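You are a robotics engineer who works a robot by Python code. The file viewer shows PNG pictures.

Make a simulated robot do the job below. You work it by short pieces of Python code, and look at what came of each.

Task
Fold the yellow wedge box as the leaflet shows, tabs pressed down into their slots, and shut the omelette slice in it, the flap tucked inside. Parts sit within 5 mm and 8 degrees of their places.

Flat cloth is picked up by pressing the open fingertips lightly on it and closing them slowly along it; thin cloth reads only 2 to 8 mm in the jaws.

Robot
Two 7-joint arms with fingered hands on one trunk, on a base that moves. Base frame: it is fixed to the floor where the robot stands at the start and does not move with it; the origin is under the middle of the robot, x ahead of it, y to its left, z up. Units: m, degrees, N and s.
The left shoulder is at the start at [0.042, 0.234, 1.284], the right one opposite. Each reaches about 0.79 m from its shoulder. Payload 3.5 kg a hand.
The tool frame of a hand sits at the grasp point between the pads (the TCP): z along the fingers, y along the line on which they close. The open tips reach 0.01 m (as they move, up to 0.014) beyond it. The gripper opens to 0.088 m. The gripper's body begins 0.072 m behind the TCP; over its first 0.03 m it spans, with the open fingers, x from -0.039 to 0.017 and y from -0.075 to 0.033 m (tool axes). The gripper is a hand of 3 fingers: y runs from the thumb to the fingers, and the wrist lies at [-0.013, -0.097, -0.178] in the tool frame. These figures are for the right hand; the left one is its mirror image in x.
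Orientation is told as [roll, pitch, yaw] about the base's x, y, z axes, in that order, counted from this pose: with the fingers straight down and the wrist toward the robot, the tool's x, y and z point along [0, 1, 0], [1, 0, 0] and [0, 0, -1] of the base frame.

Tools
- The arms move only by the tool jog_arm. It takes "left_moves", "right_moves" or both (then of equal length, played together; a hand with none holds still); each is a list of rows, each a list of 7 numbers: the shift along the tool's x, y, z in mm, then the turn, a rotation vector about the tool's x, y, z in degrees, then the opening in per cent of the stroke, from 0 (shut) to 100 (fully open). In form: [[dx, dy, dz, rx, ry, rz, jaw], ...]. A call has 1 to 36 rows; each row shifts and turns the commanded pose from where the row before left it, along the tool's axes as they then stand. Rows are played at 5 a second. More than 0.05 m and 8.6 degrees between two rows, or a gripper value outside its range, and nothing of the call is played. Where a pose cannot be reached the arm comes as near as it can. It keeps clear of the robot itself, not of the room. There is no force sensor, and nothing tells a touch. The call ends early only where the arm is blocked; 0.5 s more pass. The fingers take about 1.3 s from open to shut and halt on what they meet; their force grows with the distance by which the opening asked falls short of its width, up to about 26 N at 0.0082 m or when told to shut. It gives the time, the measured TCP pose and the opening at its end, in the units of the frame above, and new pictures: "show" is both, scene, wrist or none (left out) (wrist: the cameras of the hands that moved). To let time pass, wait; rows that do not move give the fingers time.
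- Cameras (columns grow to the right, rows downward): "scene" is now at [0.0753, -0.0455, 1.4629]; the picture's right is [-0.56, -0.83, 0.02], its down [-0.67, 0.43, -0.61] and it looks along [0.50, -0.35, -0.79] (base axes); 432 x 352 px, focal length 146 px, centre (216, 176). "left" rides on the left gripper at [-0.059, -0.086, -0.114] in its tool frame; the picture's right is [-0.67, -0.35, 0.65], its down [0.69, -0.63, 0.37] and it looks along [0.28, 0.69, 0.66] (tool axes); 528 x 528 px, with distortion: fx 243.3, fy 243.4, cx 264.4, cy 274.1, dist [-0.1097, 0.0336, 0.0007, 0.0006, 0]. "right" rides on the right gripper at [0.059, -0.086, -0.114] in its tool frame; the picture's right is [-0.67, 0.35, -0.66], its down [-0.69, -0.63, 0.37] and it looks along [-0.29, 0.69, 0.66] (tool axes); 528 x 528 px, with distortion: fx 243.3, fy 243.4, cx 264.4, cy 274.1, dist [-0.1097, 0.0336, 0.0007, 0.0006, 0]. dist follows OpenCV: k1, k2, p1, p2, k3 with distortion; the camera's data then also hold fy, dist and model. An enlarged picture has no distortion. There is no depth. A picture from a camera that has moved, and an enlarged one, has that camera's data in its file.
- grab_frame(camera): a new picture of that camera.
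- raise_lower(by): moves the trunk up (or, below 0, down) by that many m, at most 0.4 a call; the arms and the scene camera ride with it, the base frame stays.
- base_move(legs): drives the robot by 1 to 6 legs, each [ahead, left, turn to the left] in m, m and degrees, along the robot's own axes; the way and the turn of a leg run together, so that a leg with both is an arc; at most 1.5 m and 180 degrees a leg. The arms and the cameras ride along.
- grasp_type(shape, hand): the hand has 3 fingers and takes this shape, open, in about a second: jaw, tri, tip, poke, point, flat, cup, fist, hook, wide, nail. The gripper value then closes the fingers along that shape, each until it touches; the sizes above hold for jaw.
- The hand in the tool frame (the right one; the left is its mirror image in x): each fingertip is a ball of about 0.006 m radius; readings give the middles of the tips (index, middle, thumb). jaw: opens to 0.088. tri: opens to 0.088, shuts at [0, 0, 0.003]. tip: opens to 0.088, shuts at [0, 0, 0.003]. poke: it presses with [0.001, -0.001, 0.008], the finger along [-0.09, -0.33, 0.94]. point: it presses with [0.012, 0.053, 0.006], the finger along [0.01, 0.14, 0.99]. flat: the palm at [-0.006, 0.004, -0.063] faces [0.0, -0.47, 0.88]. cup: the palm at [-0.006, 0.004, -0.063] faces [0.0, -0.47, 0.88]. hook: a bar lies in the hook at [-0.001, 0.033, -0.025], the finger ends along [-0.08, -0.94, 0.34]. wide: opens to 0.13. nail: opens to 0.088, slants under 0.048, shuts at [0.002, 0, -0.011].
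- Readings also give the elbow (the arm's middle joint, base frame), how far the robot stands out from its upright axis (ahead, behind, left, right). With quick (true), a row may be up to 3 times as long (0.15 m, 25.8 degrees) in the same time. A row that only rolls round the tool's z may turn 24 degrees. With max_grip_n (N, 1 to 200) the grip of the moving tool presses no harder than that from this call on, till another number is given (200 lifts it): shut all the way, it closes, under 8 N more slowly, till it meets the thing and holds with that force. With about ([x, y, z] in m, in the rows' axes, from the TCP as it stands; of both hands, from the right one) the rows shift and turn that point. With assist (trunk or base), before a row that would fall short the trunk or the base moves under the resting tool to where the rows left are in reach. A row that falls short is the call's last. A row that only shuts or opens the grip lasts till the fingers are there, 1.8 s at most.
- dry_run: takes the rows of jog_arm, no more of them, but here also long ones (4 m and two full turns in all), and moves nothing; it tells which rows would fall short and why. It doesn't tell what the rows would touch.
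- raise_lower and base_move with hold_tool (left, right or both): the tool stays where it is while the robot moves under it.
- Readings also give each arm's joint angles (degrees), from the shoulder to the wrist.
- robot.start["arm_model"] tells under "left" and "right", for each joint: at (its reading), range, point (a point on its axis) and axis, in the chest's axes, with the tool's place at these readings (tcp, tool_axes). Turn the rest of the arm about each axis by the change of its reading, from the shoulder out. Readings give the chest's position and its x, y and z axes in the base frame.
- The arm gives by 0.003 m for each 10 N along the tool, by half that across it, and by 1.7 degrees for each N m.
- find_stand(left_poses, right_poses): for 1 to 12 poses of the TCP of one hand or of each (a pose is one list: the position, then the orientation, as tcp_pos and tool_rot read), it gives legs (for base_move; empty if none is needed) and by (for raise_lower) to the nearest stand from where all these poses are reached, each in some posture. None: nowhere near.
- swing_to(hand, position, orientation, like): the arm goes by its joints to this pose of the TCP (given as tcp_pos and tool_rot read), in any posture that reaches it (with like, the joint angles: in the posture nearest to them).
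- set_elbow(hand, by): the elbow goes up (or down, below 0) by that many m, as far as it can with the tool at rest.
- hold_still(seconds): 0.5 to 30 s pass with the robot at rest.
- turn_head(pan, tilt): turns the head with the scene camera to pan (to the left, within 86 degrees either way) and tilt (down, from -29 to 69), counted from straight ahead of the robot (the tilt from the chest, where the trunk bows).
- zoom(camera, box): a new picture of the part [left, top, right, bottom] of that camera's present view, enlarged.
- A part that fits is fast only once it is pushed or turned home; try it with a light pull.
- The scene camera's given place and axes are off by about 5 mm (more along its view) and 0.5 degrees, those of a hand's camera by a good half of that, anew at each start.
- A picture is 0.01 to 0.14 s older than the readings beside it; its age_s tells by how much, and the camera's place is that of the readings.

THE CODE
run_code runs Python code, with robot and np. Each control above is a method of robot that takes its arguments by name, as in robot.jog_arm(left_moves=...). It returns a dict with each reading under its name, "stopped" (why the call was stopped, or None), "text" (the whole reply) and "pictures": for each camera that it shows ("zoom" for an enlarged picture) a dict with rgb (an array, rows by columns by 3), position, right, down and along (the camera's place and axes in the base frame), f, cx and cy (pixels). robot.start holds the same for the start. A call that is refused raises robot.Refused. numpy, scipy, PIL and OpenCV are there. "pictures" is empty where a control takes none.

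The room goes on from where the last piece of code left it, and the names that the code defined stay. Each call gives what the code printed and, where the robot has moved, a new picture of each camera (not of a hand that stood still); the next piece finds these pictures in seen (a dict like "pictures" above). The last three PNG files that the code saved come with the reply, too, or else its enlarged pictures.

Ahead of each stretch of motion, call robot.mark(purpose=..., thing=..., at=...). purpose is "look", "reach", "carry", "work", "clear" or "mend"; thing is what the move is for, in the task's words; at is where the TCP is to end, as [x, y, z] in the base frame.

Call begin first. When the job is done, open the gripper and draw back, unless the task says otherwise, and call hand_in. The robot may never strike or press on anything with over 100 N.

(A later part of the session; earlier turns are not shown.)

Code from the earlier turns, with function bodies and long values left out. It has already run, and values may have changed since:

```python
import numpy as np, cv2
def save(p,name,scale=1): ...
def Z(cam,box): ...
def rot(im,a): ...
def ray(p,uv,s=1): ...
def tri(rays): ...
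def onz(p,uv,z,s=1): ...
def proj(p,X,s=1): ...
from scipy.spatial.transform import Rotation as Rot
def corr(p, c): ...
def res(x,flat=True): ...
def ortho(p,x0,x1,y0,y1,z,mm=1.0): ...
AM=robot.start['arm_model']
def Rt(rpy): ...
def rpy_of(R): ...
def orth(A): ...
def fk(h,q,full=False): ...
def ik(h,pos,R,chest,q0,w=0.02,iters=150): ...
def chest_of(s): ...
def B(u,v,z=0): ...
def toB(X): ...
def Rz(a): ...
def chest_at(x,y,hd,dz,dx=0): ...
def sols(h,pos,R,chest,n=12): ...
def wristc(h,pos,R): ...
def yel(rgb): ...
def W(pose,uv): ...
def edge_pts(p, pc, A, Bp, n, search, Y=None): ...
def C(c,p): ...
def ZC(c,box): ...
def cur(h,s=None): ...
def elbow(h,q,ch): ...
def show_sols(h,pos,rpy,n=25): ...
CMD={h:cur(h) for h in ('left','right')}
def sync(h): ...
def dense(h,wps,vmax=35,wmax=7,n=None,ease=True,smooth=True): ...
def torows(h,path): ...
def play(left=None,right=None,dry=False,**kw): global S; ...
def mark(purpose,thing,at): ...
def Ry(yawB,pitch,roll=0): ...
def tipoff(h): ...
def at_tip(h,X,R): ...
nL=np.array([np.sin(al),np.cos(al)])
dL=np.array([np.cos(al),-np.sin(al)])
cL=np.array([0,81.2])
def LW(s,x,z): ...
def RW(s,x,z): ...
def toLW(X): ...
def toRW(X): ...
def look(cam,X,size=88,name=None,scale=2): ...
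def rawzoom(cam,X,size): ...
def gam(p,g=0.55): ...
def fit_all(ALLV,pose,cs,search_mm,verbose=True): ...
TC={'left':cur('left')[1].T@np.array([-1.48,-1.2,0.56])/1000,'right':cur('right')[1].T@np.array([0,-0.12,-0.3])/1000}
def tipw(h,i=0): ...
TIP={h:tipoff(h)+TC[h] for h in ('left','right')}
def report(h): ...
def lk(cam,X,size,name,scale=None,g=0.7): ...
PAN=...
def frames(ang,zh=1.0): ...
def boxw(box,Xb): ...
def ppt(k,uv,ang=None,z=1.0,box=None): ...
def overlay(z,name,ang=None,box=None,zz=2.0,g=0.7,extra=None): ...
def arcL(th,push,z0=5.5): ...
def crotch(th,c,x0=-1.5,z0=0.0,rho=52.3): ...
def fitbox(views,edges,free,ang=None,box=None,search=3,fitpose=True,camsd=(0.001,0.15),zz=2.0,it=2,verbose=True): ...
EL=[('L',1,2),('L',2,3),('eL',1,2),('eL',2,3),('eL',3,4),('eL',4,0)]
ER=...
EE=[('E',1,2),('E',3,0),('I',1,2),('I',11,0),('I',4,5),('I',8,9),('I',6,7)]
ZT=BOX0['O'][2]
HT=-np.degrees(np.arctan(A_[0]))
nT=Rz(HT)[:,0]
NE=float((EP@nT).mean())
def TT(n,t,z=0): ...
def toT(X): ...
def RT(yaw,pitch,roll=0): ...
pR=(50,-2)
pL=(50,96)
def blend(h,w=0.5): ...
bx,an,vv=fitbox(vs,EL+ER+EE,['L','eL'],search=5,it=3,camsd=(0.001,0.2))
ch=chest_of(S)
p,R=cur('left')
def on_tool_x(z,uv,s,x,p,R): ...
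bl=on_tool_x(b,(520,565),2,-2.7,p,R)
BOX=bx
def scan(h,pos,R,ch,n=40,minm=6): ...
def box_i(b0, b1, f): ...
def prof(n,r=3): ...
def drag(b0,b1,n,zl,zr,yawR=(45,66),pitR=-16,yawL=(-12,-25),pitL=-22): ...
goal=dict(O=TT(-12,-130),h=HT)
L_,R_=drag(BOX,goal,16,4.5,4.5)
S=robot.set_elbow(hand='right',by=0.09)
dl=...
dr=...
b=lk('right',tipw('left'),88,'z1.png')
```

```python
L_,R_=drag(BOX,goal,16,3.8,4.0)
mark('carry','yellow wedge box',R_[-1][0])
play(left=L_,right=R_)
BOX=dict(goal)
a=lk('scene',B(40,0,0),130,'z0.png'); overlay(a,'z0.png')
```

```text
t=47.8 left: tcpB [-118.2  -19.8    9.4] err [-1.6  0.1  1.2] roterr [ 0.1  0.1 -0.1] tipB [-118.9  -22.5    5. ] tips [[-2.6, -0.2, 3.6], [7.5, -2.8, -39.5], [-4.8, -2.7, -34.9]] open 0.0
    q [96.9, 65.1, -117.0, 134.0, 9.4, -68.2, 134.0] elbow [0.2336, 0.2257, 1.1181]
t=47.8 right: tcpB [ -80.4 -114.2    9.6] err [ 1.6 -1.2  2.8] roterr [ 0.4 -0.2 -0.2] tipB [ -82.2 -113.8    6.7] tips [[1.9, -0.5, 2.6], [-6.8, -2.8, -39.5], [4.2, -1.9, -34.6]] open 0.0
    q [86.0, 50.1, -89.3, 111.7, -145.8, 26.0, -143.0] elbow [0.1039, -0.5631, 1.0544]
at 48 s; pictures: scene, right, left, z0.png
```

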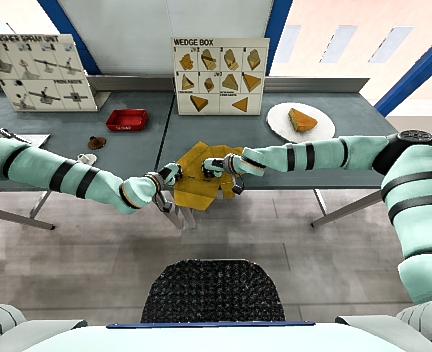

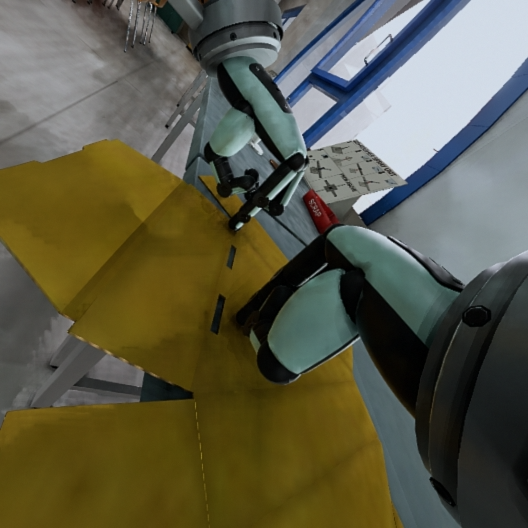

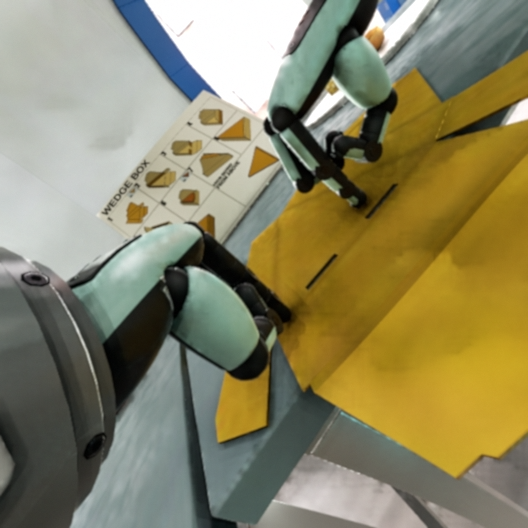

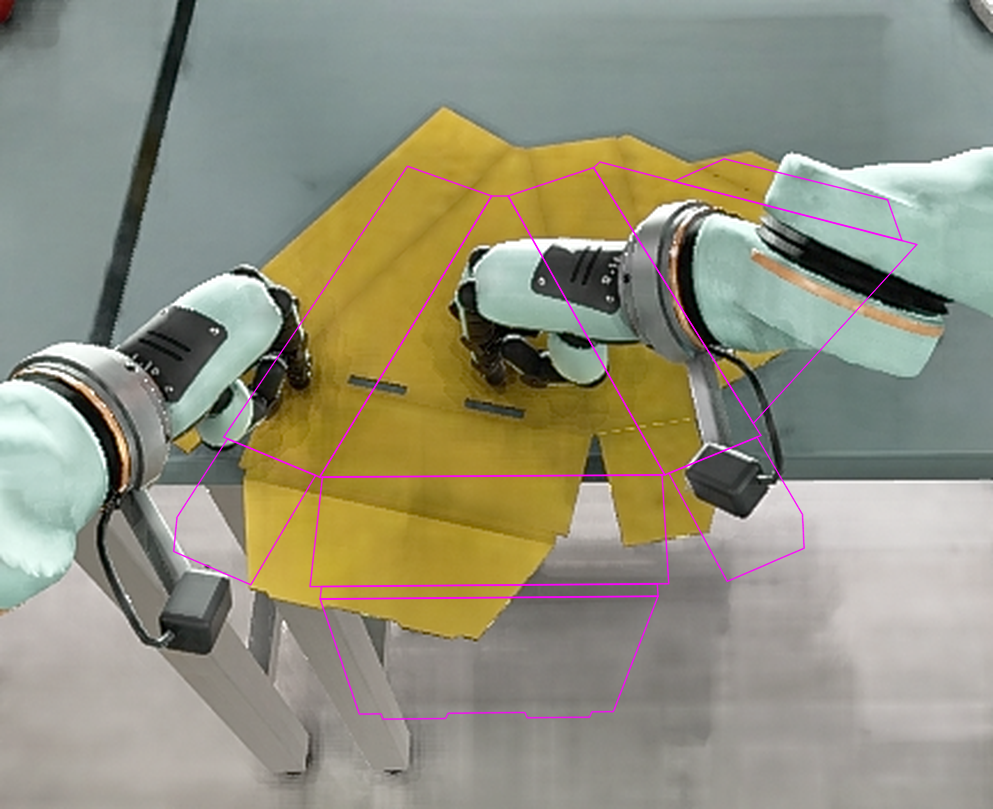

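```python
def pose_from(z,pairs,s):
    Xs=np.array([onz(z,uv,ZT+0.002,s)[:2] for uv,_ in pairs]); Ys=np.array([b_ for _,b_ in pairs])/1000
    xm,ym=Xs.mean(0),Ys.mean(0); Hm=(Ys-ym).T@(Xs-xm); h=np.degrees(np.arctan2(Hm[0,1]-Hm[1,0],Hm[0,0]+Hm[1,1]))
    return dict(O=np.r_[xm-Rz(h)[:2,:2]@ym,ZT],h=h)
BOX=pose_from(a,[((444,107),(195,52.4)),((593,433),(0,-81.2)),((251,589),(-110.8,53)),((478,638),(-110.8,-53)),((624,136),(199.3,-56.2))],2.3)
ANG={k:0. for k in PAN}
vs=[a,ZC('right',[0,130,390,520]),ZC('left',[200,60,528,388])]
BOX,ANG,vv=fitbox(vs,EL+ER+EE,['L','eL','E','eR'],search=4,it=3,camsd=(0.001,0.2))
print(toT(BOX['O']),BOX['h']-HT,toB(tipw('left')),toB(tipw('right')))
vv[0]['s']=2.3; overlay(vv[0],'z0.png')
```

```text
box shift [-1.   0.4  0. ] turn -0.47 {'L': (np.float64(-0.1), np.float64(0.2)), 'eL': (np.float64(0.3), np.float64(0.4)), 'E': (np.float64(0.2), np.float64(0.2)), 'eR': (np.float64(-0.7), np.float64(0.5))} rms mm 0.27 edges [(0, 'E1'), (0, 'E3'), (0, 'I1'), (0, 'I11'), (0, 'I4'), (0, 'I6'), (0, 'I8'), (0, 'L1'), (0, 'L2'), (0, 'R3'), (0, 'eR1'), (0, 'eR2'), (0, 'eR3'), (0, 'eR4'), (0, 'flap2'), (0, 'flap3'), (0, 'lid1'), (0, 'lid3'), (1, 'E1'), (1, 'E3'), (1, 'I1'), (1, 'I11'), (1, 'I4'), (1, 'I6'), (1, 'I8'), (1, 'L1'), (1, 'L2'), (1, 'R3'), (1, 'eL1'), (1, 'eL3'), (1, 'eL4'), (1, 'eR4'), (1, 'lid3'), (2, 'E1'), (2, 'E3'), (2, 'L1'), (2, 'L2'), (2, 'R3'), (2, 'eL1'), (2, 'eR1'), (2, 'eR4'), (2, 'flap1'), (2, 'flap2'), (2, 'lid1')]
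[ 27.5138 -99.8478   0.    ] -14.011789710885576 [-7.4002 66.6687  4.9813] [ 19.7288 -28.0136   6.665 ]
at 48 s; pictures: z0.png
```

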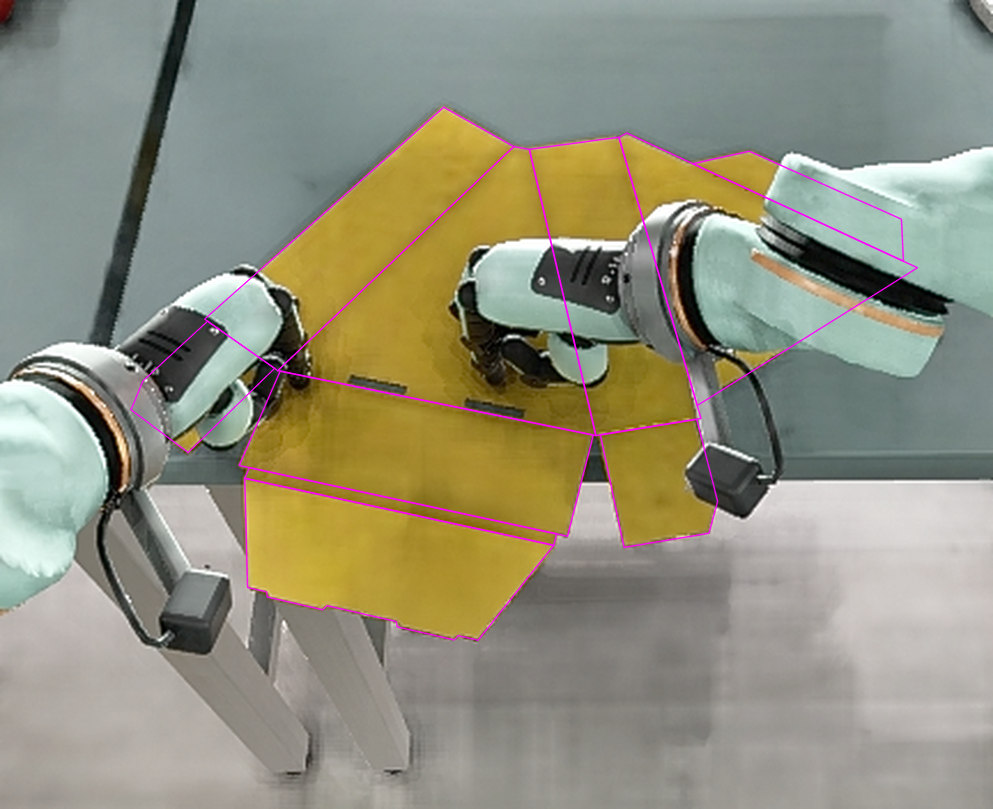

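```python
def tipc(h): return CMD[h][0]+CMD[h][1]@TIP[h]
RLd=CMD['left'][1]; RRd=CMD['right'][1]
pL=(85,86); pR=(66,2)
def hop(h,X,Rr,up=12,n=9):
    X0=tipc(h); top=np.array([0,0,up/1000])
    return dense(h,[at_tip(h,X0+top*0.8+(X-X0)*0.05,Rr)+(100,8),at_tip(h,(X0+X)/2+top*1.2,Rr)+(100,22),at_tip(h,X+top*0.7,Rr)+(100,22),at_tip(h,X,Rr)+(100,5)],n=n,ease=False)
dl=hop('left',B(*pL,3.5),RLd,n=10); dr=hop('right',B(*pR,3.8),RRd,n=10)
mark('reach','yellow wedge box',dr[-1][0])
goal=dict(O=TT(-24,-100),h=HT)
XL0,XR0=B(*pL,3.5),B(*pR,3.8); XL1,XR1=boxw(goal,[*pL,3.5])[0],boxw(goal,[*pR,3.8])[0]
print(toT(XL0),toT(XL1),toT(XR0),toT(XR1))
play(left=dl,right=dr)
L_=[at_tip('left',XL0+f*1.1*(XL1-XL0),RLd)+(100,) for f in prof(8,2)]; R_=[at_tip('right',XR0+f*1.05*(XR1-XR0),RRd)+(100,) for f in prof(8,2)]
mark('carry','yellow wedge box',R_[-1][0])
play(left=L_,right=R_)
a=lk('scene',B(20,0,0),130,'z0.png'); overlay(a,'z0.png',box=goal)
```

```text
[130.8071 -36.987    3.5   ] [ 61.  -14.    3.5] [  92.0343 -113.8873    3.8   ] [ 42.  -98.    3.8]
t=50.2 left: tcpB [84.3 86.6  8.5] err [-1.7 -2.   0.6] roterr [ 0.1  0.1 -0.1] tipB [83.2 84.   4.1] tips [[-2.6, -0.2, 3.6], [7.5, -2.8, -39.5], [-4.8, -2.7, -34.9]] open 0.0
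    q [100.1, 60.1, -115.3, 114.8, 8.7, -49.4, 129.5] elbow [0.2501, 0.203, 1.1261]
t=50.2 right: tcpB [69.2  2.2  9.5] err [ 1.1 -1.3  2.9] roterr [ 0.4 -0.2 -0.2] tipB [67.8  1.9  6.6] tips [[1.4, -1.2, 2.4], [-6.8, -2.8, -39.5], [4.2, -1.9, -34.6]] open 0.0
    q [94.7, 43.6, -97.7, 97.1, -128.2, 14.4, -148.3] elbow [0.129, -0.5249, 1.0822]
t=52.3 left: tcpB [ 3.6 94.1  9.7] err [-1.9 -0.4  1.8] roterr [ 0.   0.  -0.1] tipB [ 3.6 91.2  6.1] tips [[-2.7, 1.2, 3.3], [7.5, -2.8, -39.5], [-4.8, -2.7, -34.9]] open 0.0
    q [96.0, 69.1, -117.0, 130.9, 4.7, -60.3, 131.6] elbow [0.2204, 0.2442, 1.1223]
t=52.3 right: tcpB [14.3  6.4 10.5] err [ 1.2 -0.5  3.9] roterr [ 0.4 -0.2 -0.2] tipB [11.6  8.   7.8] tips [[3.0, 0.4, 2.6], [-6.8, -2.8, -39.5], [4.2, -1.9, -34.6]] open 0.0
    q [85.9, 43.6, -87.8, 107.7, -147.2, 29.3, -142.8] elbow [0.1165, -0.5332, 1.0455]
at 52 s; pictures: scene, right, left, z0.png
```

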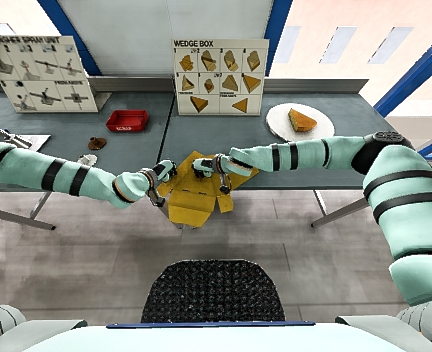

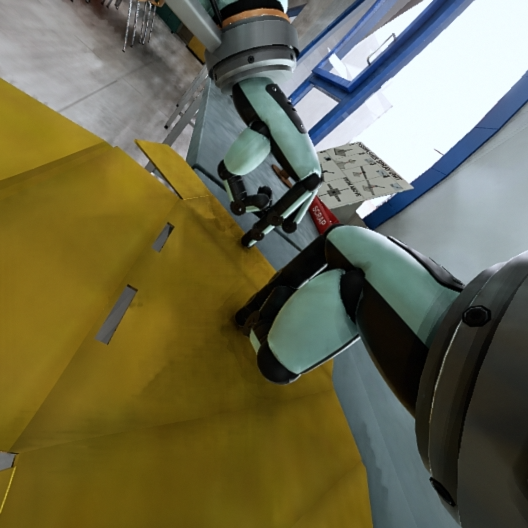

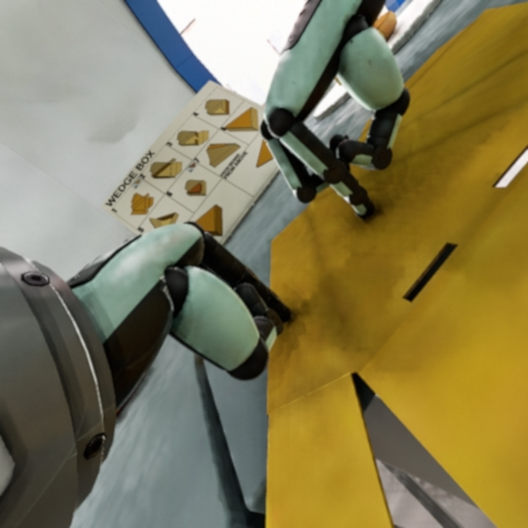

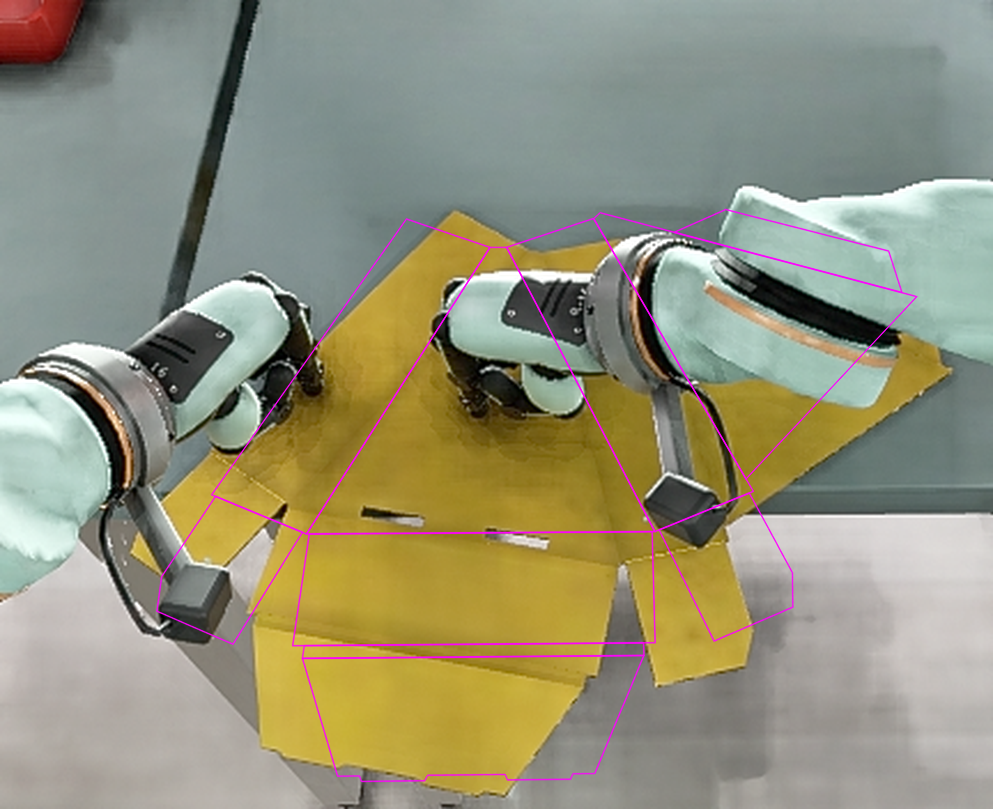

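```python
BOX=pose_from(a,[((455,211),(195,52.4)),((619,564),(0,-81.2)),((262,746),(-110.8,53)),((506,796),(-110.8,-53)),((953,372),(138.7,-226.1)),((287,504),(0,81.2))],2.3)
vs=[a,ZC('right',[0,130,390,520]),ZC('left',[230,200,528,498])]
BOX,ANG,vv=fitbox(vs,EL+ER+EE,['L','eL','E','eR'],search=4,it=3,camsd=(0.001,0.2))
print(toT(BOX['O']),BOX['h']-HT,toB(tipw('left')),toB(tipw('right')))
piv=tipc('right'); X0=tipc('left'); dth=-(BOX['h']-HT)+2.0
L_=[at_tip('left',X0+[0,0,-0.002],RLd)+(100,)]*2+[at_tip('left',piv+Rz(f*dth)@(X0-piv)+[0,0,-0.002],RLd)+(100,) for f in prof(6,2)]
mark('carry','yellow wedge box',L_[-1][0])
play(left=L_)
g=dict(O=piv+Rz(dth-2)@(BOX['O']-piv),h=BOX['h']+dth-2)
a=lk('scene',B(20,0,0),130,'z0.png'); overlay(a,'z0.png',box=g)
```

```text
box shift [-4.   0.1  0. ] turn -0.01 {'L': (np.float64(-0.2), np.float64(0.3)), 'eL': (np.float64(0.7), np.float64(0.4)), 'E': (np.float64(0.8), np.float64(0.4)), 'eR': (np.float64(1.1), np.float64(0.7))} rms mm 0.28 edges [(0, 'E1'), (0, 'E3'), (0, 'I1'), (0, 'I11'), (0, 'I4'), (0, 'I6'), (0, 'I8'), (0, 'L1'), (0, 'L2'), (0, 'R3'), (0, 'eL1'), (0, 'eL2'), (0, 'eL3'), (0, 'eL4'), (0, 'eR1'), (0, 'eR2'), (0, 'eR3'), (0, 'eR4'), (0, 'lid1'), (1, 'E1'), (1, 'L1'), (1, 'L2'), (1, 'R3'), (1, 'eL1'), (1, 'eL2'), (1, 'eL3'), (1, 'eL4'), (1, 'lid3'), (2, 'E1'), (2, 'L1'), (2, 'L2'), (2, 'eL1'), (2, 'eL4')]
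[-28.5929 -86.1134   0.    ] -11.608652927138756 [65.1889 88.8007  6.0829] [69.6689  5.3202  7.8209]
t=54.3 left: tcpB [46.4 88.2  7.5] err [-0.4 -0.8  1.6] roterr [ 0.  -0.3 -0.1] tipB [46.4 85.3  3.9] tips [[-2.7, 1.2, 3.3], [7.5, -2.8, -39.5], [-4.8, -2.7, -34.9]] open 0.0
    q [96.2, 70.5, -118.2, 135.6, 4.9, -64.9, 132.7] elbow [0.2196, 0.2512, 1.1211]
at 54 s; pictures: scene, left, z0.png
```

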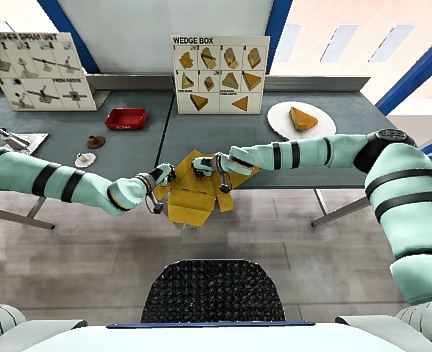

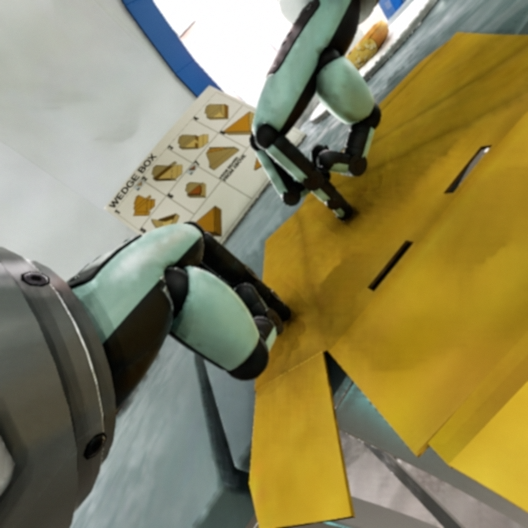

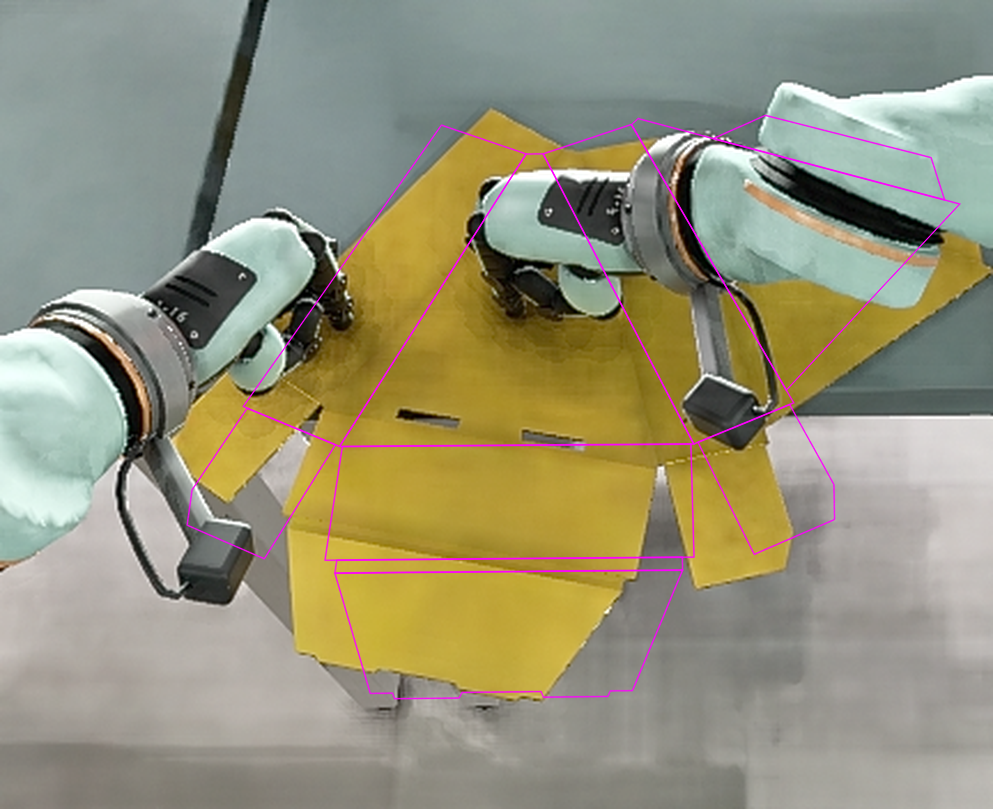

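```python
vs=[a,ZC('right',[0,130,390,520]),ZC('left',[230,200,528,498])]
BOX,ANG,vv=fitbox(vs,EL+ER+EE,['L','eL','E','eR'],search=4,it=3,camsd=(0.001,0.2))
print(toT(BOX['O']),BOX['h']-HT,toB(tipw('left')),toB(tipw('right')))
def chain(pts,rs,n=3):
    out=[]
    for i in range(len(pts)-1):
        for f in np.linspace(0,1,n,endpoint=False): out.append((*(np.array(pts[i])*(1-f)+np.array(pts[i+1])*f),rs[i]*(1-f)+rs[i+1]*f))
    return out+[(*pts[-1],rs[-1])]
def hand_model(h):
    b0=np.array([-2.7,-2.0,3.3]); sp=[];nm=[]
    def add(n_,l): sp.extend(l); nm.extend([n_]*len(l))
    add('ball',[(*b0,5.7)]); add('nail',[(*(b0+[0.5,6,4.5]),1.5)])
    add('index',chain([b0,b0+[-1.8,5,-13.7],b0+[-3.5,12,-33],b0+[-7,22,-64]],[5.7,7,8,10])[1:])
    add('middle',chain([b0+[10,-3.7,-42],b0+[10,2.8,-28.2],b0+[11,27.5,-27.4],b0+[14,25,-66]],[6,7.5,8.5,10]))
    add('thumb',chain([b0+[-2.6,-1.4,-39],b0+[-1.5,-19,-28],b0+[2,-35,-46],np.array([0,-22,-85.])],[7,9,11,14]))
    add('palm',chain([np.array([-4,15,-72.]),np.array([10,-45,-112.])],[15,22])+chain([np.array([12,17,-72.]),np.array([14,-45,-112.])],[13,22]))
    ax=np.array([0,0.602,0.799]); w=np.array([12.7,-96.9,-177.8]); e2_=np.cross(ax,[1,0,0])
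    for d in (62,40): add('flange',[(*(w+ax*d+28*(np.cos(t)*np.array([1,0,0])+np.sin(t)*e2_)),15) for t in np.linspace(0,2*np.pi,10,endpoint=False)])
    add('wrist',[(*w,56)])
    add('camera',[(-62,-92,-120,19),(-67,-105,-133,20),(-35,-95,-140,12)])
    A=np.array(sp,float)
    if h=='right': A[:,0]*=-1
    return A,np.array(nm)
HM={h:hand_model(h) for h in ('left','right')}
def spheres(h,p,R,hm=None):
    A,nm=hm or HM[h]; return p+A[:,:3]@R.T/1000,A[:,3],nm
def poly_dist(Q,poly):
    # Q: Nx3 in panel coords (z from mid-plane); distance to the plate
    poly=np.array(poly,float); d=np.full(len(Q),1e9); inside=np.zeros(len(Q),bool)
    for i in range(len(poly)):
        a_,b_=poly[i],poly[(i+1)%len(poly)]; e=b_-a_; t=np.clip((Q[:,:2]-a_)@e/(e@e),0,1)
        d=np.minimum(d,np.linalg.norm(Q[:,:2]-a_-t[:,None]*e,axis=1))
        inside^=((a_[1]>Q[:,1])!=(b_[1]>Q[:,1]))&(Q[:,0]<(b_[0]-a_[0])*(Q[:,1]-a_[1])/(b_[1]-a_[1]+1e-12)+a_[0])
    d[inside]=0; return np.hypot(d,np.maximum(np.abs(Q[:,2])-1,0))
def clear(h,p,R,ang=None,box=None,other=None,thr=8,hm=None,hmo=None):
    X,r,nm=spheres(h,p,R,hm); box=box or BOX; F=frames(ang or ANG); out={}
    Xb=(X-box['O'])@Rz(box['h'])*1000
    def rec(k,d):
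        for part in dict.fromkeys(nm):
            m=d[nm==part].min()
            if m<thr: out[f'{part}-{k}']=round(float(m),1)
    for k in PAN:
        Q=(Xb-F[k][1])@F[k][0]-[0,0,1]; rec(k,poly_dist(Q,PAN[k][3])-r)
    n_=(X@nT-NE)*1000; z_=(X[:,2]-ZT)*1000
    rec('table',np.hypot(np.maximum(-n_,0),np.maximum(z_,0))+np.minimum(z_,0)*(n_>0)-r)
    if other is not None:
        ho='left' if h=='right' else 'right'; Y,r2,nm2=spheres(ho,other[0],other[1],hmo)
        D=np.linalg.norm(X[:,None]-Y[None],axis=2)*1000-r[:,None]-r2[None]; i,j=np.unravel_index(D.argmin(),D.shape)
        if D.min()<30: out[f'{nm[i]}-other {nm2[j]}']=round(float(D.min()),1)
    return out
ch=chest_of(S); piv=tipc('right'); dth=-(BOX['h']-HT)+0.5
g=dict(O=piv+Rz(dth)@(BOX['O']-piv),h=BOX['h']+dth); print(toT(g['O']))
def LWg(box,s,x,z,side=1): q=cL+s*dL+x*nL; return boxw(box,[q[0],side*q[1],z])[0]
for yaw,pit in [(62,32),(70,32),(78,32)]:
    X=LWg(g,-6,50,-6); Rr=RT(yaw,pit); print(yaw,pit,toT(X),clear('left',*at_tip('left',X,Rr),box=g)); scan('left',at_tip('left',X,Rr)[0],Rr,ch,n=25,minm=2)
```

```text
box shift [-0.5 -0.1  0. ] turn 0.08 {'L': (np.float64(-0.0), np.float64(0.3)), 'eL': (np.float64(0.3), np.float64(0.3)), 'E': (np.float64(1.1), np.float64(0.3)), 'eR': (np.float64(1.5), np.float64(0.7))} rms mm 0.32 edges [(0, 'E1'), (0, 'E3'), (0, 'I1'), (0, 'I11'), (0, 'I4'), (0, 'I6'), (0, 'I8'), (0, 'L1'), (0, 'L2'), (0, 'R3'), (0, 'eL1'), (0, 'eL2'), (0, 'eL3'), (0, 'eL4'), (0, 'eR1'), (0, 'eR2'), (0, 'eR3'), (0, 'eR4'), (0, 'lid1'), (1, 'E1'), (1, 'L1'), (1, 'L2'), (1, 'R3'), (1, 'eL1'), (1, 'eL2'), (1, 'eL3'), (1, 'eL4'), (1, 'lid3'), (2, 'E1'), (2, 'L1'), (2, 'L2'), (2, 'eL1'), (2, 'eL4')]
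[-29.0923 -86.1441   0.    ] -11.529778344609127 [46.968  85.3307  3.876 ] [69.8837  5.2358  7.9209]
[ -29.8915 -100.6827    0.    ]
62 32 [-16.3756  28.8223  -6.    ] {'ball-L': 2.5, 'index-L': -0.1, 'ball-eL': -0.1, 'index-eL': -1.1, 'index-table': 2.5, 'middle-table': 0.2}
     (np.float64(1.05), [71, 69, -69, 124, 106, -102, 166], 5)
     (np.float64(1.18), [113, 66, -120, 124, 101, -65, 158], 13)
     (np.float64(0.96), [52, 59, -44, 124, -160, 128, -97], 4)
     (np.float64(1.04), [68, 68, -64, 124, -141, 106, -80], 19)
     (np.float64(1.19), [118, 64, -126, 124, -111, 60, -55], 20)
70 32 [-16.3756  28.8223  -6.    ] {'ball-L': 2.5, 'index-L': 0.4, 'ball-eL': -0.1, 'index-eL': -1.0, 'index-table': 3.9, 'middle-table': 5.5}
     (np.float64(0.99), [56, 62, -50, 124, -153, 121, -83], 11)
     (np.float64(1.06), [74, 69, -72, 125, -136, 100, -67], 18)
78 32 [-16.3756  28.8223  -6.    ] {'ball-L': 2.6, 'index-L': 1.0, 'ball-eL': -0.1, 'index-eL': -1.0, 'index-table': 5.6}
     (np.float64(0.95), [49, 56, -40, 125, 115, -135, -166], 6)
     (np.float64(0.97), [52, 60, -45, 125, -159, 128, -80], 5)
at 54 s; pictures: 199_zoom.png, 200_zoom.png
```

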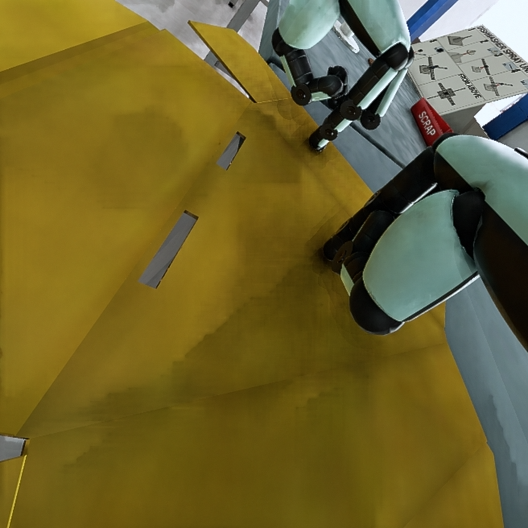

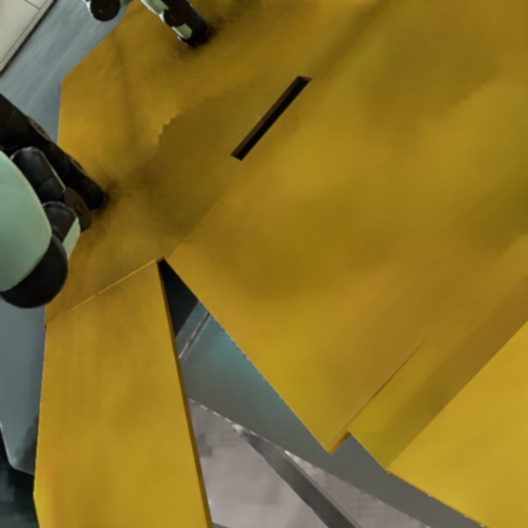

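```python
def ikn(h,pos,R,ch,q0,iters=60,k=0.6):
    """IK with a null-space push away from the limits"""
    cp,cR=ch; p=cR.T@(np.array(pos)-cp); Rc=cR.T@R; rg=np.array(AM[h]['range']); q=np.array(q0,float)
    for it in range(iters):
        t,Rr,P,A=fk(h,q,True); e=np.r_[p-t,0.2*Rot.from_matrix(Rc@Rr.T).as_rotvec()]
        J=np.r_[np.cross(A,t-P).T,0.2*A.T]; Jp=J.T@np.linalg.inv(J@J.T+0.01**2*np.eye(6)); dq=Jp@e
        if it<iters-8:
            gq=np.exp(-(q-rg[:,0])/12)-np.exp(-(rg[:,1]-q)/12); dq=dq+k*(np.eye(7)-Jp@J)@gq*0.3
        dq*=min(1,0.2/np.abs(dq).max()); q=np.clip(q+np.degrees(dq),rg[:,0],rg[:,1])
    return q,np.linalg.norm(e),np.minimum(q-rg[:,0],rg[:,1]-q).min()
fdir={'left':np.array([0.11,-0.34,0.93]),'right':np.array([-0.11,-0.34,0.93])}
g=dict(O=piv+Rz(dth+2)@(BOX['O']-piv),h=BOX['h']+dth+2)
nw=Rz(g['h'])@np.r_[nL,0]; X=LWg(g,-6,51,-5.5); print(toT(X))
resu=[]
for yaw in range(0,81,10):
  for pit in range(-40,41,10):
    for roll in range(-70,11,10):
        Rr=RT(yaw,pit,roll); sh=-Rr@fdir['left']
        se=np.degrees(np.arctan2(sh[2],sh@nw))
        if not 10<se<45: continue
        c=clear('left',*at_tip('left',X,Rr),box=g,thr=30,other=CMD['right']); c={k:v for k,v in c.items() if not(k.split('-')[0] in('ball','index','nail') and k.split('-')[1] in('L','eL'))}
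        m=min(c.values())
        if m>4: resu.append((yaw,pit,roll,round(se),m,min(c,key=c.get)))
print(len(resu))
for r_ in resu:
    Rr=RT(*r_[:3]); q,e,m=ikn('left',at_tip('left',X,Rr)[0],Rr,ch,[90,65,-100,125,60,-80,140],iters=30)
    if e<1e-3 and m>10: print(r_,q.round(0),round(m),elbow('left',q,ch).round(2))
```

```text
[-20.3775  27.7275  -5.5   ]
63
(30, 40, -60, 12, 4.3, 'index-table') [ 25.  83. -46. 134.  43. -33. 156.] 10 [0.09 0.37 1.02]
(60, 40, -10, 30, 5.4, 'index-table') [ 89.  78. -95. 128.  94. -68. 158.] 14 [0.2  0.29 1.12]
(70, 30, 10, 39, 4.9, 'index-table') [ 105.   64. -109.  119.  114.  -82.  162.] 10 [0.24 0.21 1.15]
(70, 40, 0, 30, 5.1, 'index-table') [  95.   74. -100.  124.  105.  -71.  159.] 13 [0.21 0.27 1.13]
(80, 40, 10, 28, 4.3, 'index-table') [  99.   71. -104.  119.  117.  -74.  158.] 14 [0.23 0.25 1.14]
at 54 s; pictures: none, as the robot has not moved
```

```python
Rp_=RT(35,10); X0=LW(-40,60,2.0); Xc=LW(-40,55.5,2.0); print(toT(X0))
Xs=tipc('left')
pl=dense('left',[at_tip('left',Xs+[0,0,0.014],RT(-22,-16))+(100,8),at_tip('left',LW(-15,52,26),RT(10,2)),at_tip('left',LW(-40,63,14),RT(30,9))+(100,15),at_tip('left',X0,Rp_)+(100,6)],wmax=8)
n0=len(pl); DT=dth+2.0
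pl+=[at_tip('left',Xc,Rp_)+(100,)]
for f in prof(7,2): pl.append(at_tip('left',piv+Rz(f*DT)@(Xc-piv),RT(35+f*14,10+f*10))+(100,))
for i,w in enumerate(pl[:n0+1]): print(i,clear('left',w[0],w[1],other=CMD['right'],thr=5))
pr=[at_tip('right',tipc('right')+[0,0,0.0015],RRd)+(100,)]
play(left=pl,dry=True)
```

```text
[-10.8618  65.5006   2.    ]
0 {'ball-L': -2.5, 'nail-L': -0.4, 'index-L': 1.9, 'ball-table': -0.5, 'nail-table': 1.6, 'index-table': 3.9}
1 {'ball-L': 3.8}
2 {}
3 {}
4 {}
5 {}
6 {}
7 {}
8 {}
9 {}
10 {}
11 {}
12 {}
13 {'index-table': 4.6}
14 {'ball-eL': 1.1, 'index-eL': 3.8}
every row is in reach
left fingertips at the last pose, as now bent (base frame): [[0.242, -0.002, 0.803], [0.245, 0.012, 0.844], [0.252, 0.001, 0.84]]
at 54 s; pictures: scene
```

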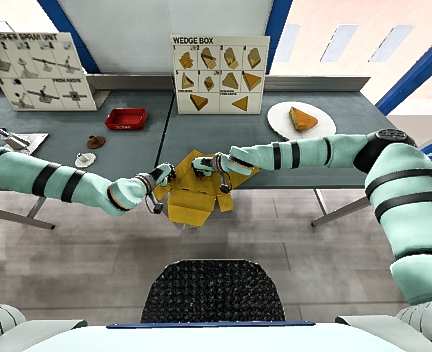

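```python
mark('carry','yellow wedge box',pl[-1][0])
play(left=pl,right=[at_tip('right',tipc('right'),RRd)+(100,)]*8+pr)
g=dict(O=piv+Rz(DT)@(BOX['O']-piv),h=BOX['h']+DT)
a=lk('scene',B(20,0,0),130,'z0.png'); overlay(a,'z0.png',box=g)
```

```text
t=59.2 left: tcpB [-48.6 127.3   4.6] err [-0.9 -0.5 -0.3] roterr [-0.2 -0.3  0. ] tipB [-47.8 123.4   3.5] tips [[-2.4, -0.5, 1.8], [7.5, -2.8, -39.5], [-5.0, -2.4, -34.9]] open 0.0
    q [113.9, 67.2, -120.3, 136.9, 89.2, -79.0, 168.5] elbow [0.2254, 0.2176, 1.1868]
t=59.2 right: tcpB [72.6  3.7 10.2] err [ 1.1 -0.5  2.1] roterr [ 0.2 -0.1 -0.1] tipB [72.6  7.1  7.7] tips [[0.9, 2.6, 3.0], [-6.8, -2.8, -39.5], [4.2, -1.9, -34.6]] open 0.0
    q [86.7, 44.0, -87.8, 108.4, -147.0, 29.9, -142.8] elbow [0.123, -0.5344, 1.0445]
at 59 s; pictures: scene, left, z0.png
```

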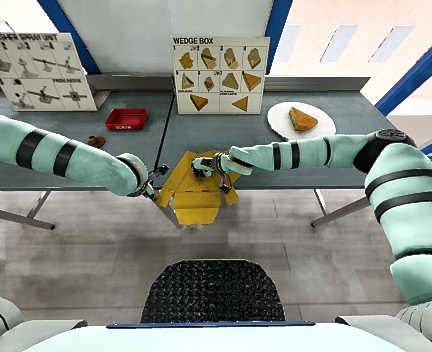

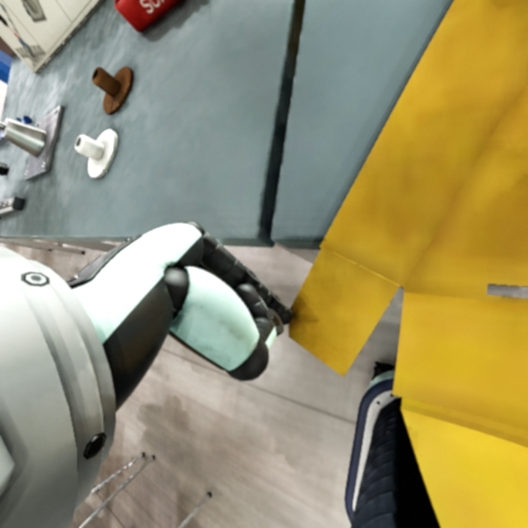

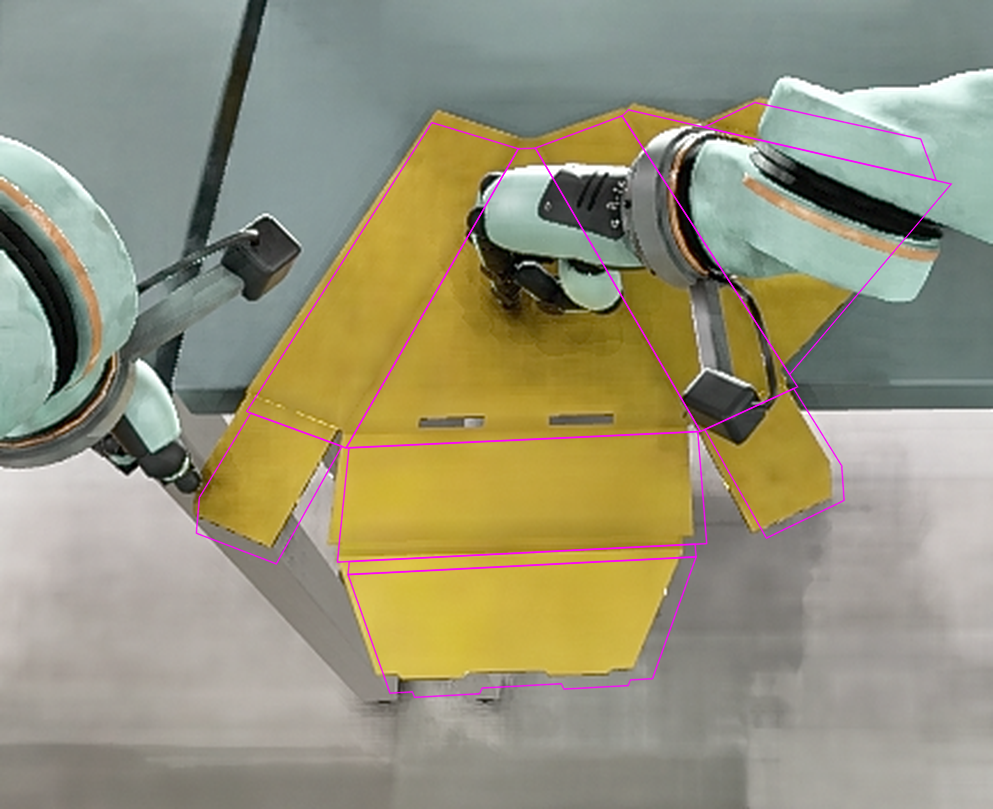

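```python
BOX=pose_from(a,[((437,111),(195,52.4)),((339,431),(0,81.2)),((376,677),(-110.8,53)),((636,668),(-110.8,-53)),((632,104),(199.3,-56.2)),((752,531),(-53.5,-105.9))],2.3)
vs=[a,ZC('right',[0,130,390,520]),ZC('left',[250,130,528,408])]
BOX,ANG,vv=fitbox(vs,EL+ER+EE,['L','eL','E','eR'],search=4,it=3,camsd=(0.001,0.2))
print(toT(BOX['O']),BOX['h']-HT,toB(tipw('left')),toB(tipw('right')))
zl_=vv[2]; zl_['s']=1.8
overlay(zl_,'z0.png',extra=[TT(0,t_) for t_ in range(-20,90,10)])
ch=chest_of(S)
for s_ in (-8,-12,-16):
  for o in [(55,40,-5),(62,40,0),(66,44,0),(66,36,0)]:
    X=LW(s_,50,-5.5); Rr=RT(*o); q,e,m=ikn('left',at_tip('left',X,Rr)[0],Rr,ch,S['left_joint angles'],iters=30)
    print(s_,o,toT(X).round(0),q.round(0),round(m),clear('left',*at_tip('left',X,Rr),thr=7))
```

```text
box shift [-2.4  0.1  0. ] turn -0.52 {'L': (np.float64(0.1), np.float64(0.3)), 'eL': (np.float64(-4.9), np.float64(0.4)), 'E': (np.float64(0.4), np.float64(0.4)), 'eR': (np.float64(0.1), np.float64(0.8))} rms mm 0.28 edges [(0, 'E1'), (0, 'E3'), (0, 'I1'), (0, 'I11'), (0, 'I4'), (0, 'I6'), (0, 'I8'), (0, 'L1'), (0, 'L2'), (0, 'R3'), (0, 'eL1'), (0, 'eL2'), (0, 'eL3'), (0, 'eL4'), (0, 'eR1'), (0, 'eR2'), (0, 'eR3'), (0, 'eR4'), (0, 'flap3'), (0, 'lid1'), (0, 'lid3'), (1, 'E1'), (1, 'L2'), (1, 'R3'), (1, 'eL1'), (1, 'eL2'), (1, 'eL3'), (1, 'eL4'), (1, 'flap3'), (1, 'lid3'), (2, 'E1'), (2, 'L2'), (2, 'eL1'), (2, 'eL2'), (2, 'eL3'), (2, 'eL4')]
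[-26.0572 -99.408    0.    ] 0.3291345929936682 [-24.4193 143.8927   3.4791] [69.5147  5.3252  7.7419]
-8 (55, 40, -5) [-14.  31.  -5.] [ 102.   74. -110.  123.  102.  -62.  143.] 21 {'ball-L': 3.9, 'index-L': 1.7, 'ball-eL': -1.1, 'index-eL': -0.9, 'index-table': -1.1, 'middle-table': -5.6}
-8 (62, 40, 0) [-14.  31.  -5.] [ 104.   72. -111.  121.  107.  -64.  146.] 23 {'ball-L': 3.9, 'index-L': 1.8, 'ball-eL': -1.1, 'index-eL': -0.8, 'index-table': -1.0, 'middle-table': -3.2}
-8 (66, 44, 0) [-14.  31.  -5.] [ 103.   74. -111.  120.  110.  -61.  145.] 24 {'ball-L': 3.9, 'index-L': 2.3, 'ball-eL': -1.0, 'index-eL': -0.5, 'index-table': -1.6, 'middle-table': -1.3}
-8 (66, 36, 0) [-14.  31.  -5.] [ 107.   70. -114.  123.  104.  -66.  157.] 15 {'ball-L': 3.9, 'index-L': 2.0, 'ball-eL': -1.1, 'index-eL': -1.1, 'index-table': 0.9, 'middle-table': -0.2}
-12 (55, 40, -5) [-18.  32.  -5.] [ 102.   75. -110.  123.  101.  -62.  144.] 21 {'index-L': 5.3, 'ball-eL': -1.4, 'index-eL': -0.9, 'index-table': 1.1, 'middle-table': -1.9}
-12 (62, 40, 0) [-18.  32.  -5.] [ 104.   73. -112.  122.  107.  -64.  147.] 22 {'index-L': 5.5, 'ball-eL': -1.4, 'index-eL': -0.9, 'index-table': 1.3, 'middle-table': 0.5}
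-12 (66, 44, 0) [-18.  32.  -5.] [ 103.   74. -111.  121.  109.  -61.  145.] 23 {'index-L': 6.0, 'ball-eL': -1.4, 'index-eL': -0.5, 'index-table': 0.8, 'middle-table': 1.7}
-12 (66, 36, 0) [-18.  32.  -5.] [ 107.   71. -114.  124.  103.  -66.  157.] 15 {'index-L': 5.7, 'ball-eL': -1.4, 'index-eL': -1.1, 'index-table': 3.3, 'middle-table': 3.5}
-16 (55, 40, -5) [-21.  34.  -5.] [ 102.   75. -110.  124.  101.  -62.  144.] 20 {'ball-eL': -1.7, 'index-eL': -0.9, 'index-table': 3.5, 'middle-table': 1.8}
-16 (62, 40, 0) [-21.  34.  -5.] [ 104.   73. -112.  123.  106.  -64.  147.] 21 {'ball-eL': -1.7, 'index-eL': -0.9, 'index-table': 3.8, 'middle-table': 4.2}
-16 (66, 44, 0) [-21.  34.  -5.] [ 103.   75. -111.  122.  109.  -61.  145.] 22 {'ball-eL': -1.7, 'index-eL': -0.5, 'index-table': 3.2, 'middle-table': 5.0}
-16 (66, 36, 0) [-21.  34.  -5.] [ 107.   71. -114.  125.  103.  -66.  158.] 14 {'ball-eL': -1.8, 'index-eL': -1.1, 'index-table': 6.3}
at 59 s; pictures: z0.png
```

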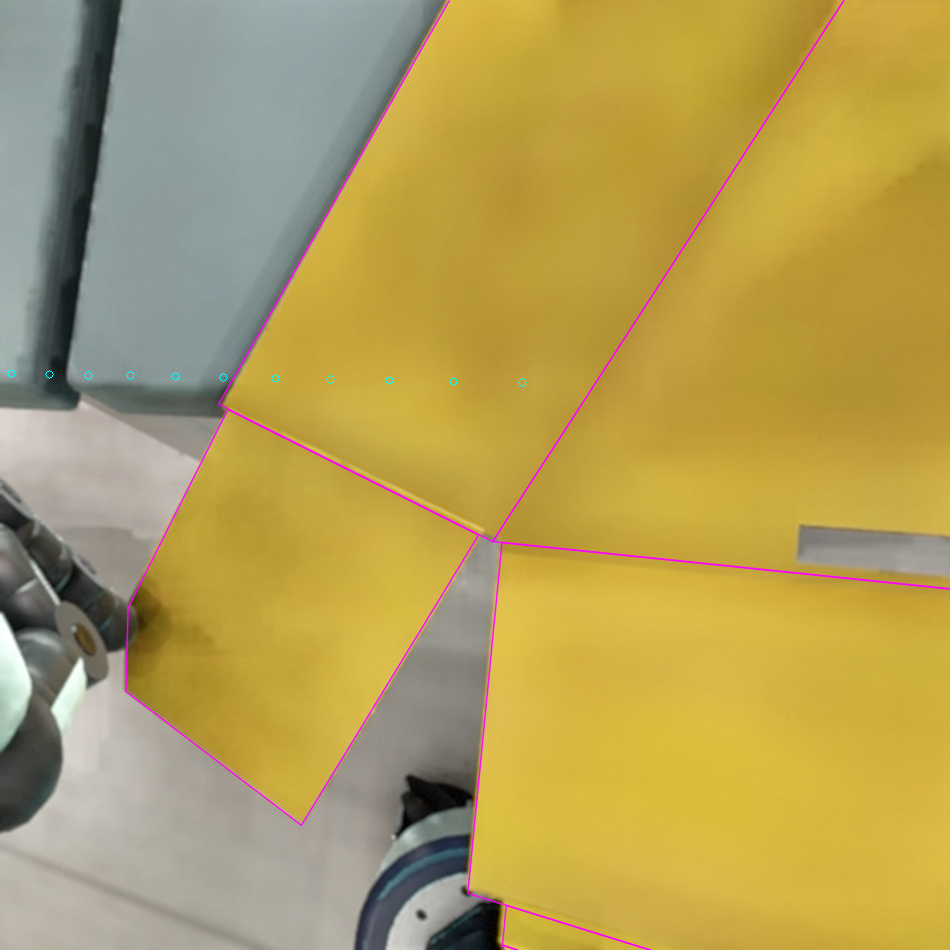

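```python
NE-=0.002
def under(th,rho,d=6.7): t=np.radians(th); return rho*np.cos(t)+d*np.sin(t), 1+rho*np.sin(t)-d*np.cos(t)
Rs_=RT(69,38); TIP['left']=tipoff('left')+TC['left']
pl=dense('left',[at_tip('left',LW(-42,61,0),RT(53,25))+(100,4),at_tip('left',LW(-24,61,-6),RT(65,35))+(100,8),at_tip('left',LW(-18,55,-7.5),Rs_)+(100,6),at_tip('left',LW(-17,48.5,-7),Rs_)+(100,5)],ease=False)
n0=len(pl)
arc=[(4,48,-16),(10,47.5,-13),(17,47,-8),(25,46,-1),(34,45,6),(43,44,10),(50,43,12)]
pl+=[at_tip('left',LW(s_,*under(th,rho)),RT(69-th*0.15,38))+(100,) for th,rho,s_ in arc]
for i,w in enumerate(pl): print(i,clear('left',w[0],w[1],ang={'L':0 if i<n0 else arc[i-n0][0]},other=CMD['right'],thr=4))
for th in (105,110,115,120,125): print(th,clear('right',*cur('right'),ang={'L':th},thr=6))
play(left=pl,dry=True)
```

```text
0 {'ball-eL': -0.5, 'index-eL': 2.0}
1 {'ball-eL': 2.3}
2 {}
3 {}
4 {}
5 {}
6 {'index-table': 3.3}
7 {'ball-eL': 3.7, 'index-eL': 3.6, 'index-table': 2.3}
8 {'ball-eL': 2.5, 'index-eL': 0.1, 'index-table': 4.0}
9 {'ball-eL': 1.2, 'index-eL': -1.0}
10 {'ball-eL': 1.1, 'index-eL': -0.8}
11 {'index-L': 2.0, 'ball-eL': 1.1, 'index-eL': -0.5}
12 {'ball-L': 1.0, 'index-L': -0.5, 'ball-eL': 1.0, 'index-eL': -0.1}
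13 {'ball-L': 0.8, 'index-L': 0.4, 'ball-eL': 3.3, 'index-eL': 3.5}
14 {'ball-L': 0.6, 'index-L': 1.1}
15 {'ball-L': 0.5, 'index-L': 1.5}
105 {'ball-floor': -1.2, 'nail-floor': 0.3, 'index-floor': 3.2, 'ball-table': 0.8, 'nail-table': 2.3, 'index-table': 5.2}
110 {'ball-floor': -1.2, 'nail-floor': 0.3, 'index-floor': 3.2, 'middle-L': 2.5, 'ball-table': 0.8, 'nail-table': 2.3, 'index-table': 5.2}
115 {'ball-floor': -1.2, 'nail-floor': 0.3, 'index-floor': 3.2, 'middle-L': -1.6, 'ball-table': 0.8, 'nail-table': 2.3, 'index-table': 5.2}
120 {'ball-floor': -1.2, 'nail-floor': 0.3, 'index-floor': 3.2, 'middle-L': -5.8, 'ball-table': 0.8, 'nail-table': 2.3, 'index-table': 5.2}
125 {'ball-floor': -1.2, 'nail-floor': 0.3, 'index-floor': 3.2, 'index-L': 4.7, 'middle-L': -8.5, 'ball-table': 0.8, 'nail-table': 2.3, 'index-table': 5.2}
every row is in reach
left fingertips at the last pose, as now bent (base frame): [[0.28, -0.05, 0.83], [0.287, -0.025, 0.864], [0.296, -0.035, 0.86]]
at 59 s; pictures: scene
```

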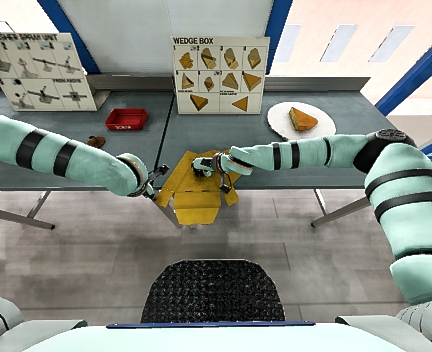

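```python
mark('work','left wall of the wedge box',pl[-1][0])
play(left=pl); report('right'); print(toLW(tipw('left')))
ANG={k:0. for k in PAN}; ANG['L']=50
a=lk('scene',B(30,40,0),100,'z0.png'); overlay(a,'z0.png'); b=lk('right',LW(10,20,20),220,'z1.png'); overlay(b,'z1.png')
```

```text
t=62.8 left: tcpB [ 23.1 111.2  28.5] err [-0.4  0.8 -1.3] roterr [ 0.  -0.1  0.1] tipB [ 23.8 107.1  28.4] tips [[-2.4, -0.5, 1.8], [7.5, -2.8, -39.5], [-4.8, -1.4, -34.9]] open 0.0
    q [112.0, 68.8, -112.5, 121.1, 112.7, -67.6, 150.0] elbow [0.2224, 0.2246, 1.179]
t=62.8 right: tcpB [69.7  1.4 10.5] err [ 1.7 -1.3  2.4] roterr [ 0.3 -0.1 -0.1] tipB [70.3  4.7  8.1] tips [[0.9, 2.5, 2.9], [-6.8, -2.8, -39.5], [4.2, -1.9, -34.6]] open 0.0
    q [86.8, 44.1, -87.7, 108.6, -146.9, 29.9, -142.8] elbow [0.1229, -0.5363, 1.0464]
[11.3427 33.3266 28.3611]
at 63 s; pictures: scene, left, z0.png, z1.png
```

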